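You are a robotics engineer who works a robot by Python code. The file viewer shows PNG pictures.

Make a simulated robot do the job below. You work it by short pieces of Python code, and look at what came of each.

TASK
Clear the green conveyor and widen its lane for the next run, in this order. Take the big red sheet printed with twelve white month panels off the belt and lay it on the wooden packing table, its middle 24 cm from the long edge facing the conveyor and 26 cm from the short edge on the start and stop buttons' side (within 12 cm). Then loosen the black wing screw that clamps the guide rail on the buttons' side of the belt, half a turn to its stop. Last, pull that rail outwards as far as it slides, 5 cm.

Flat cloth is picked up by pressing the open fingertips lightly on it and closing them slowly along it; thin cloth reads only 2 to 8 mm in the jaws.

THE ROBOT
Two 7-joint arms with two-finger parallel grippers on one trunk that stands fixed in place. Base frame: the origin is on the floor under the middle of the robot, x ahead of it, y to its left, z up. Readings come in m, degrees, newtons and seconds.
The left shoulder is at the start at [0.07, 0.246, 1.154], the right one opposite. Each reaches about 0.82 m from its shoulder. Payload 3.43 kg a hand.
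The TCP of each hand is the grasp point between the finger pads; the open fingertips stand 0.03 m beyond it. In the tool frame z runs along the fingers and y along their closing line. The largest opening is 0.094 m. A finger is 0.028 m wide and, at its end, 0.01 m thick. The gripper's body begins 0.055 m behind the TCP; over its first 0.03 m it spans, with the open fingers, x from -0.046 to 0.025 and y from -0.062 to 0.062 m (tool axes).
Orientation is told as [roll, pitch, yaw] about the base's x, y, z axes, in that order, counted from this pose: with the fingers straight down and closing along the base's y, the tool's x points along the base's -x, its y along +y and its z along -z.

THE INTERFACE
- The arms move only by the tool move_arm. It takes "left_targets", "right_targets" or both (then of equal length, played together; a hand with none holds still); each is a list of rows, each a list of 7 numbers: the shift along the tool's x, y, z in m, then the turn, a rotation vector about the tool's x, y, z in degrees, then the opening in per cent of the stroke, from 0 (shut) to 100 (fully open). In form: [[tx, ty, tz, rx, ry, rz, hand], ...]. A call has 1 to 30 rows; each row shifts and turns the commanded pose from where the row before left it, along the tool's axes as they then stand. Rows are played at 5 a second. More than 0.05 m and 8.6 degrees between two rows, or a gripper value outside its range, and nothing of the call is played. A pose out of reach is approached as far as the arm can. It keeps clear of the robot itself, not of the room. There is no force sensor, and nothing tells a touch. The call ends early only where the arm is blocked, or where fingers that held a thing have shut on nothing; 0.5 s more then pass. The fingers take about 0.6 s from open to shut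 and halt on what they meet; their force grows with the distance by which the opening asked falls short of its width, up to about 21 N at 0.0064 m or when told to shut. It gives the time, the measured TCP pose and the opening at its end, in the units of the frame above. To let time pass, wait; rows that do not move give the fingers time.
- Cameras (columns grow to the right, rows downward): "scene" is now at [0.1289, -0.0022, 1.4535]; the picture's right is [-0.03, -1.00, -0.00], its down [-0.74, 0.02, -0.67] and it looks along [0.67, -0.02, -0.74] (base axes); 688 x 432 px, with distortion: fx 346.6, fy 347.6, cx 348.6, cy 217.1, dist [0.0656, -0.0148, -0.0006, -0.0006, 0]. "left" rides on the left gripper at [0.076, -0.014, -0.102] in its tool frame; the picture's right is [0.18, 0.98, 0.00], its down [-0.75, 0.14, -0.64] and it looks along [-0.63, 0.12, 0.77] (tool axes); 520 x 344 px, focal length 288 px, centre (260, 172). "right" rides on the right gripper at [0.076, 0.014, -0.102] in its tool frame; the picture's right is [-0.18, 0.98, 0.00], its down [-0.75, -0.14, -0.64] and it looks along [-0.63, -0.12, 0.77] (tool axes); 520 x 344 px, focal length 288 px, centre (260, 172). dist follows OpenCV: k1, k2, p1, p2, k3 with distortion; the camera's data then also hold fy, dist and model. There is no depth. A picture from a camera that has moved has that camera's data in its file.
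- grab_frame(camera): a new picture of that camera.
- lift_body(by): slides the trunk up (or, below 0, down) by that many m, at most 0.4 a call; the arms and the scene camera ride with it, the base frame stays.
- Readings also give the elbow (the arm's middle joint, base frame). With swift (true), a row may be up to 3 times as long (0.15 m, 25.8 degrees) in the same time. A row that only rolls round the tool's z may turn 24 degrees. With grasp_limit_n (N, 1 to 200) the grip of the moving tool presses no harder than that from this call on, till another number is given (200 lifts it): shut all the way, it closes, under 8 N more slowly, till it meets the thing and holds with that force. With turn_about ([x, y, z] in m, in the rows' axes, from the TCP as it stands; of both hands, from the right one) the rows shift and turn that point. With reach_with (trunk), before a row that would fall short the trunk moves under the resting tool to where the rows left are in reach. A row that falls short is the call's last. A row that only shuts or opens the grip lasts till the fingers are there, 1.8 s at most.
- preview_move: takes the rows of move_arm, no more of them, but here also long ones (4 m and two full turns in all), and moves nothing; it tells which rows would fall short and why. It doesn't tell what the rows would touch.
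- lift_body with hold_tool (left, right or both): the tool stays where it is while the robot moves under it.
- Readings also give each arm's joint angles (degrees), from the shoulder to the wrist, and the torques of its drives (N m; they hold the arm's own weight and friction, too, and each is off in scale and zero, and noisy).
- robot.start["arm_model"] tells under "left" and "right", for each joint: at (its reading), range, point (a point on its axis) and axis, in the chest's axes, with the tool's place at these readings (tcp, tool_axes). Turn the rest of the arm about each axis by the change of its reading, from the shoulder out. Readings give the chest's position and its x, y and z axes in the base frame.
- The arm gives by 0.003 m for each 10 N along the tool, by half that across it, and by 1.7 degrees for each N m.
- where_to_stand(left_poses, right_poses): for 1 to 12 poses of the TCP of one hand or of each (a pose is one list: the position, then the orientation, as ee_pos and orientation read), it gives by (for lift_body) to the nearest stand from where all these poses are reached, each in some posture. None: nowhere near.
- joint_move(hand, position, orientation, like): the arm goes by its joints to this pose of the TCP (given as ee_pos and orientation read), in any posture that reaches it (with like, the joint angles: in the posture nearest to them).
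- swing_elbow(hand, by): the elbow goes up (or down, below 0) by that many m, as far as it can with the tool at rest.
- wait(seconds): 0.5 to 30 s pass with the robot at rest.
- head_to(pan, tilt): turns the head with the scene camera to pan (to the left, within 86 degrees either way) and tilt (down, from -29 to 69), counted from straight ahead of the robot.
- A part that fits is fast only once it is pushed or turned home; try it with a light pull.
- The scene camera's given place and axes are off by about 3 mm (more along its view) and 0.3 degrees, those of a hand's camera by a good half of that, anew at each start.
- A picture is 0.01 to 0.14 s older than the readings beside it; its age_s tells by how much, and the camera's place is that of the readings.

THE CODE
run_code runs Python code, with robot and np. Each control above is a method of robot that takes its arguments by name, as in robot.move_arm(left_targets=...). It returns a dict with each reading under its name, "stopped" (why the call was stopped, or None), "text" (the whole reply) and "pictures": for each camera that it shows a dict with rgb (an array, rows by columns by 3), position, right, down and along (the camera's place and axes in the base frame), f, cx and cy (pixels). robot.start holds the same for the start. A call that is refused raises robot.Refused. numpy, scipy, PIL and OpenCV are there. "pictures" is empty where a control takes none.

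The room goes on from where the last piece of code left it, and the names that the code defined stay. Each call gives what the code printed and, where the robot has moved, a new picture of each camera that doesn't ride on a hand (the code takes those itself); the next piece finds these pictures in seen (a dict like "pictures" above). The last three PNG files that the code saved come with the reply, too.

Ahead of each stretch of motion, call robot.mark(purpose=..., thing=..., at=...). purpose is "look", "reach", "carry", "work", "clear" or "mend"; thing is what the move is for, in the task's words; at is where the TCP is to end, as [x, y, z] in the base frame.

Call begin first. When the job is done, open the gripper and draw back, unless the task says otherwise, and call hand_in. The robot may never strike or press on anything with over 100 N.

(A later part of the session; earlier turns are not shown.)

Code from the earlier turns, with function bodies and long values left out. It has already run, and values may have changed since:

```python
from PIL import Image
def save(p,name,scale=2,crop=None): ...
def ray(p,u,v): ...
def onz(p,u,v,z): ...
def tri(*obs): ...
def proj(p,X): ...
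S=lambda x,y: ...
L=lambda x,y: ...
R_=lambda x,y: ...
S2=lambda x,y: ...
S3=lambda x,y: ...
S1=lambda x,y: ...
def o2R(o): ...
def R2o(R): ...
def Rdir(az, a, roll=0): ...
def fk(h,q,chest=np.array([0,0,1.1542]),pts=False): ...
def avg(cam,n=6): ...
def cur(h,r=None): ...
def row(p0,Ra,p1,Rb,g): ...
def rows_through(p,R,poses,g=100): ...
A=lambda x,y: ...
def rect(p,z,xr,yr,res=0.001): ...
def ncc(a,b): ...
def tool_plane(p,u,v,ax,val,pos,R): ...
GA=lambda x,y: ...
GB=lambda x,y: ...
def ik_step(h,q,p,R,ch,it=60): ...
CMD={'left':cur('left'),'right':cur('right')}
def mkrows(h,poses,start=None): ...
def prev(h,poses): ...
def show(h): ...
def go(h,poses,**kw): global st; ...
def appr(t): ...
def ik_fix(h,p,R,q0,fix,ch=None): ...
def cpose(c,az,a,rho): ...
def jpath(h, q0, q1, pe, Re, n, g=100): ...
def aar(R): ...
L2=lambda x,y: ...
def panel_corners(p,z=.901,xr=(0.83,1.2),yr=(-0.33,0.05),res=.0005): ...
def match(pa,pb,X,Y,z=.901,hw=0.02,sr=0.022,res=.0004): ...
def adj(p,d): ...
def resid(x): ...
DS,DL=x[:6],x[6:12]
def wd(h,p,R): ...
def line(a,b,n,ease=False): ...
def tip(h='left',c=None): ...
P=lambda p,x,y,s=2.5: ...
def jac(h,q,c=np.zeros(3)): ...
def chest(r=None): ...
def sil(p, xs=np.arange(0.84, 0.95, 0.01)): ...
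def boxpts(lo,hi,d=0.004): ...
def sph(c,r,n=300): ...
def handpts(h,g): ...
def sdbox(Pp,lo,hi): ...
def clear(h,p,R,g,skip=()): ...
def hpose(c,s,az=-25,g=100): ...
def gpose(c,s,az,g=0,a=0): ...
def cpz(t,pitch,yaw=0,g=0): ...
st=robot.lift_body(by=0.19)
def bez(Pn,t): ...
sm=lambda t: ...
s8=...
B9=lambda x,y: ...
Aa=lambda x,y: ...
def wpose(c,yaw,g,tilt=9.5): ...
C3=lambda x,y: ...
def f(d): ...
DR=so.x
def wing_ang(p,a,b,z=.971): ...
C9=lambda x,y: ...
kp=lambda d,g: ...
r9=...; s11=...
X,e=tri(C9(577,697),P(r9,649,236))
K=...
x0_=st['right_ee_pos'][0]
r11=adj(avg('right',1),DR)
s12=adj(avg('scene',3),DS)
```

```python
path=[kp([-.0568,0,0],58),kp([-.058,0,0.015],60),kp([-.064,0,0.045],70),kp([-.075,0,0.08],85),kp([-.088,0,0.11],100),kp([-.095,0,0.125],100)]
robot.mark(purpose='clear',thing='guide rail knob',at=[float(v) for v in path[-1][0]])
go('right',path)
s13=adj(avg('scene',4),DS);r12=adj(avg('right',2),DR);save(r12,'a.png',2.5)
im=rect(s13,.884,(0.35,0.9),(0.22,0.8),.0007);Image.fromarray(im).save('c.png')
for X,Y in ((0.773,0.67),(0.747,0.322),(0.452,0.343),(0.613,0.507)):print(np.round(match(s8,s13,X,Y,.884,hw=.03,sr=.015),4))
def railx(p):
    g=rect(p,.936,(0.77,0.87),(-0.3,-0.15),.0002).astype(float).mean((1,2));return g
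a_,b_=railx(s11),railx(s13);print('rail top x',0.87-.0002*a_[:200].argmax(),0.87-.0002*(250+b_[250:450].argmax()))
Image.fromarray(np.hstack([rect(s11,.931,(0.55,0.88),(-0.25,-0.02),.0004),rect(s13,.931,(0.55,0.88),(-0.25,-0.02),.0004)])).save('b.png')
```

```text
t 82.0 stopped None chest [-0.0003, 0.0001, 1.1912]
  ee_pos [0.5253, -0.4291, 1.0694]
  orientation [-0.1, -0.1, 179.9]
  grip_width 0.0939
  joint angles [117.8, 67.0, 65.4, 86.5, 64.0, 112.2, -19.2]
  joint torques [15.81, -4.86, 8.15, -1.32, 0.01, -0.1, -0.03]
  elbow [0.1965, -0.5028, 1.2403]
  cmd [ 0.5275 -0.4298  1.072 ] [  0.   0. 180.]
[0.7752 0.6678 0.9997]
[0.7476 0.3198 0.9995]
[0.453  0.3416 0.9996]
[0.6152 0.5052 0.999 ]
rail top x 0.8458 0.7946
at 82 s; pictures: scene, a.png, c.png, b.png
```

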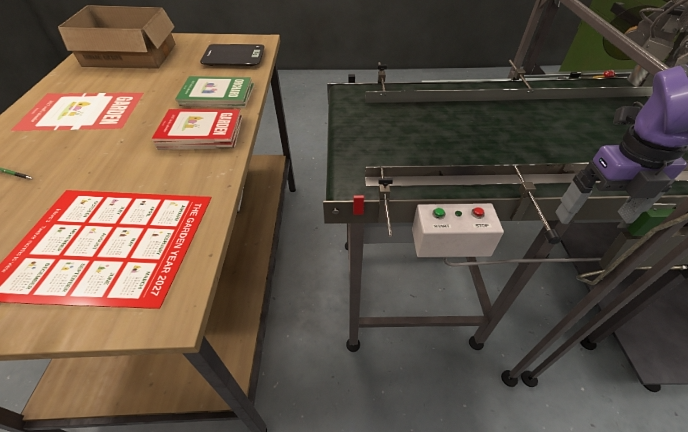

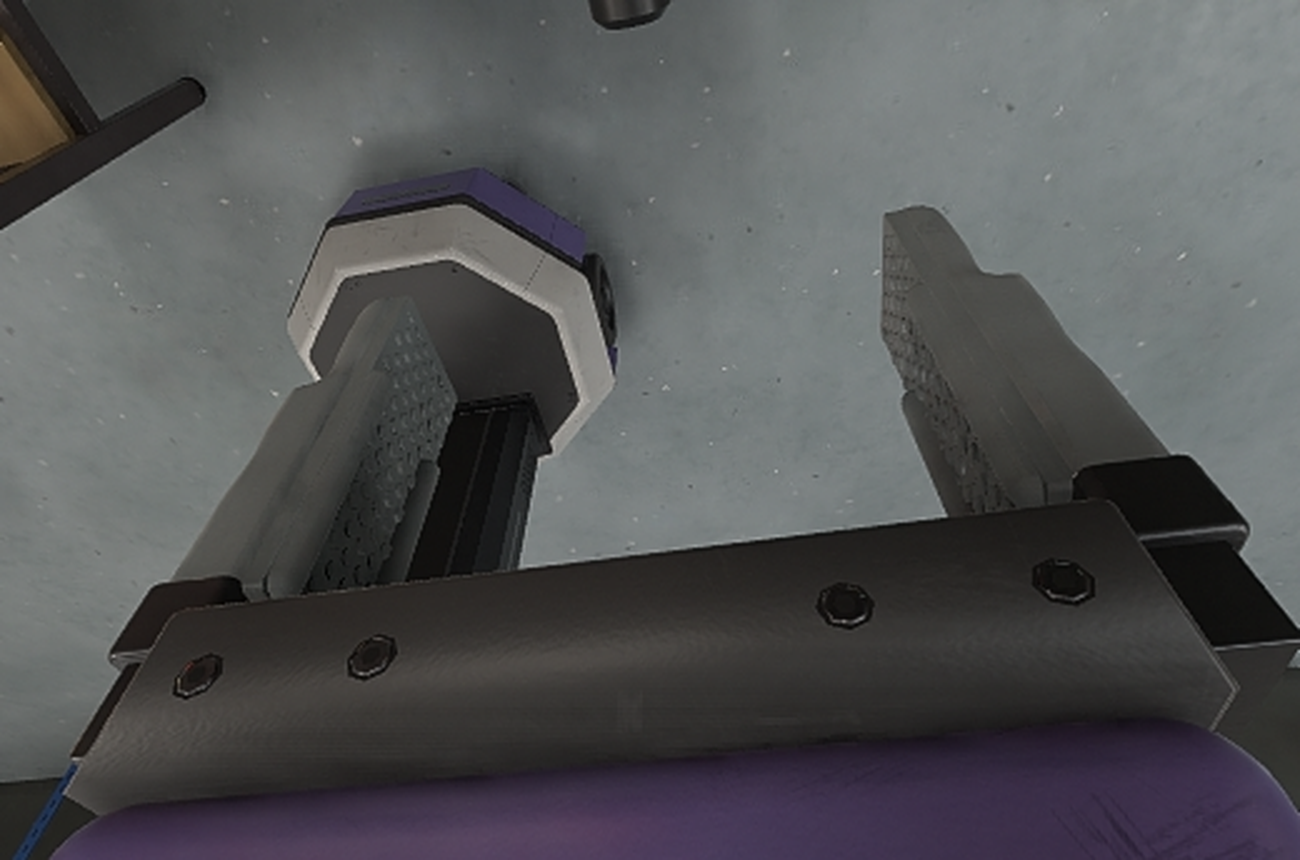

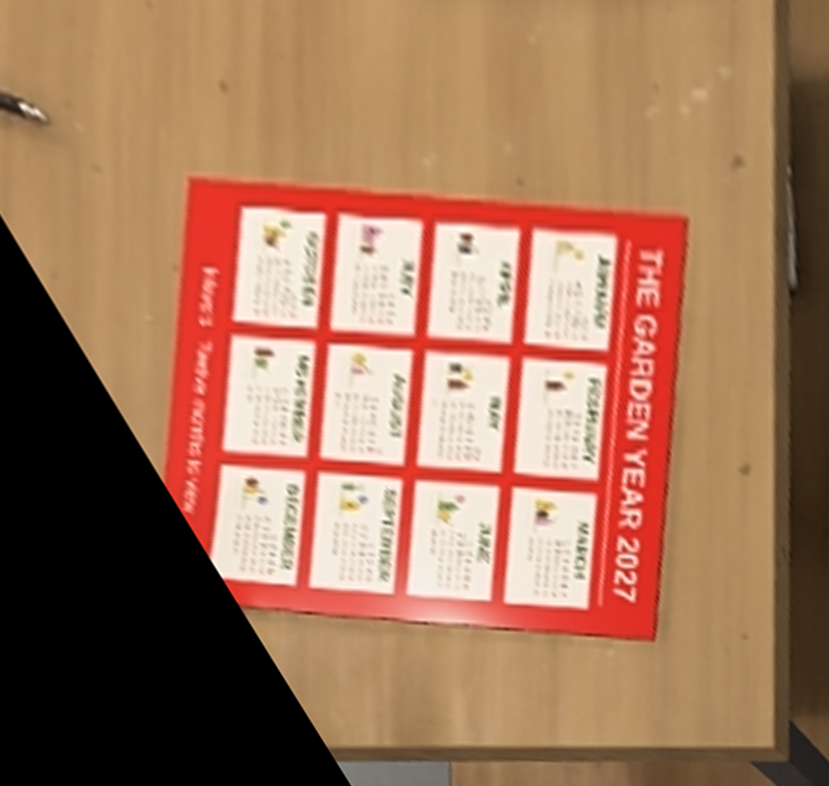

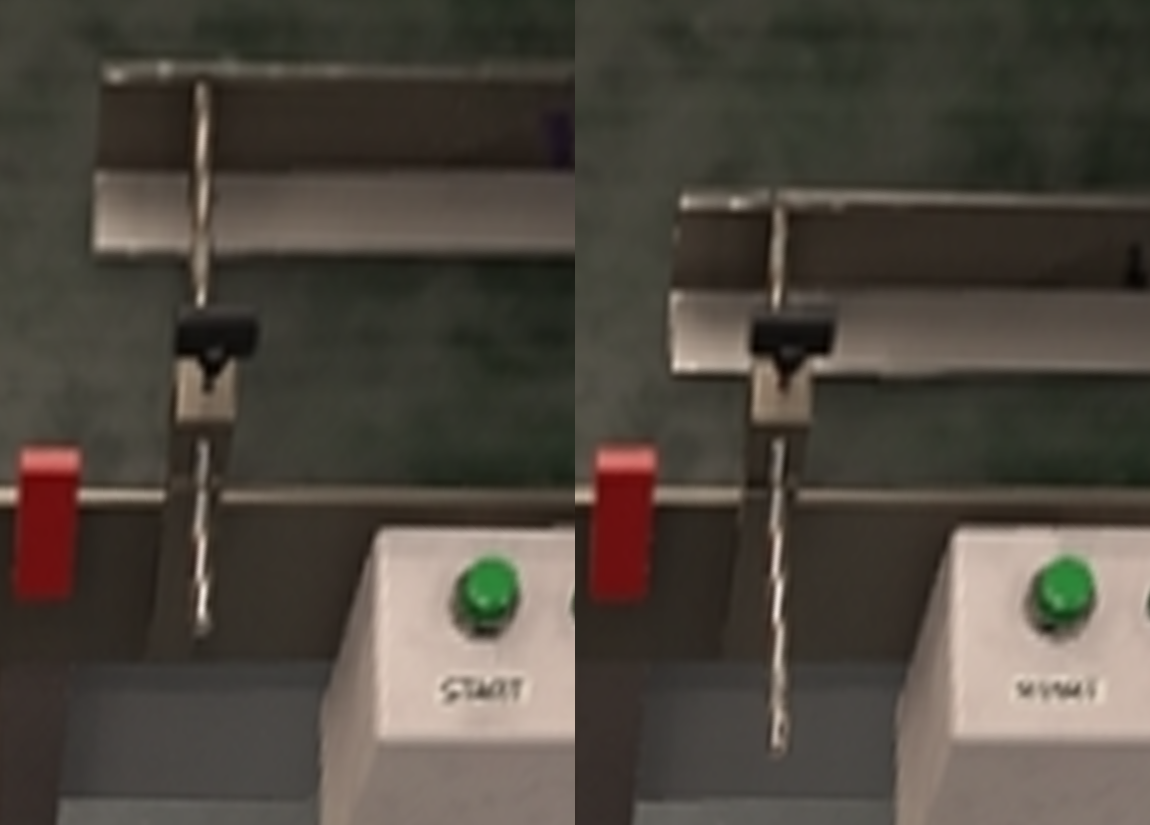

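Request:
hand_in()

```text
Handed in.
```

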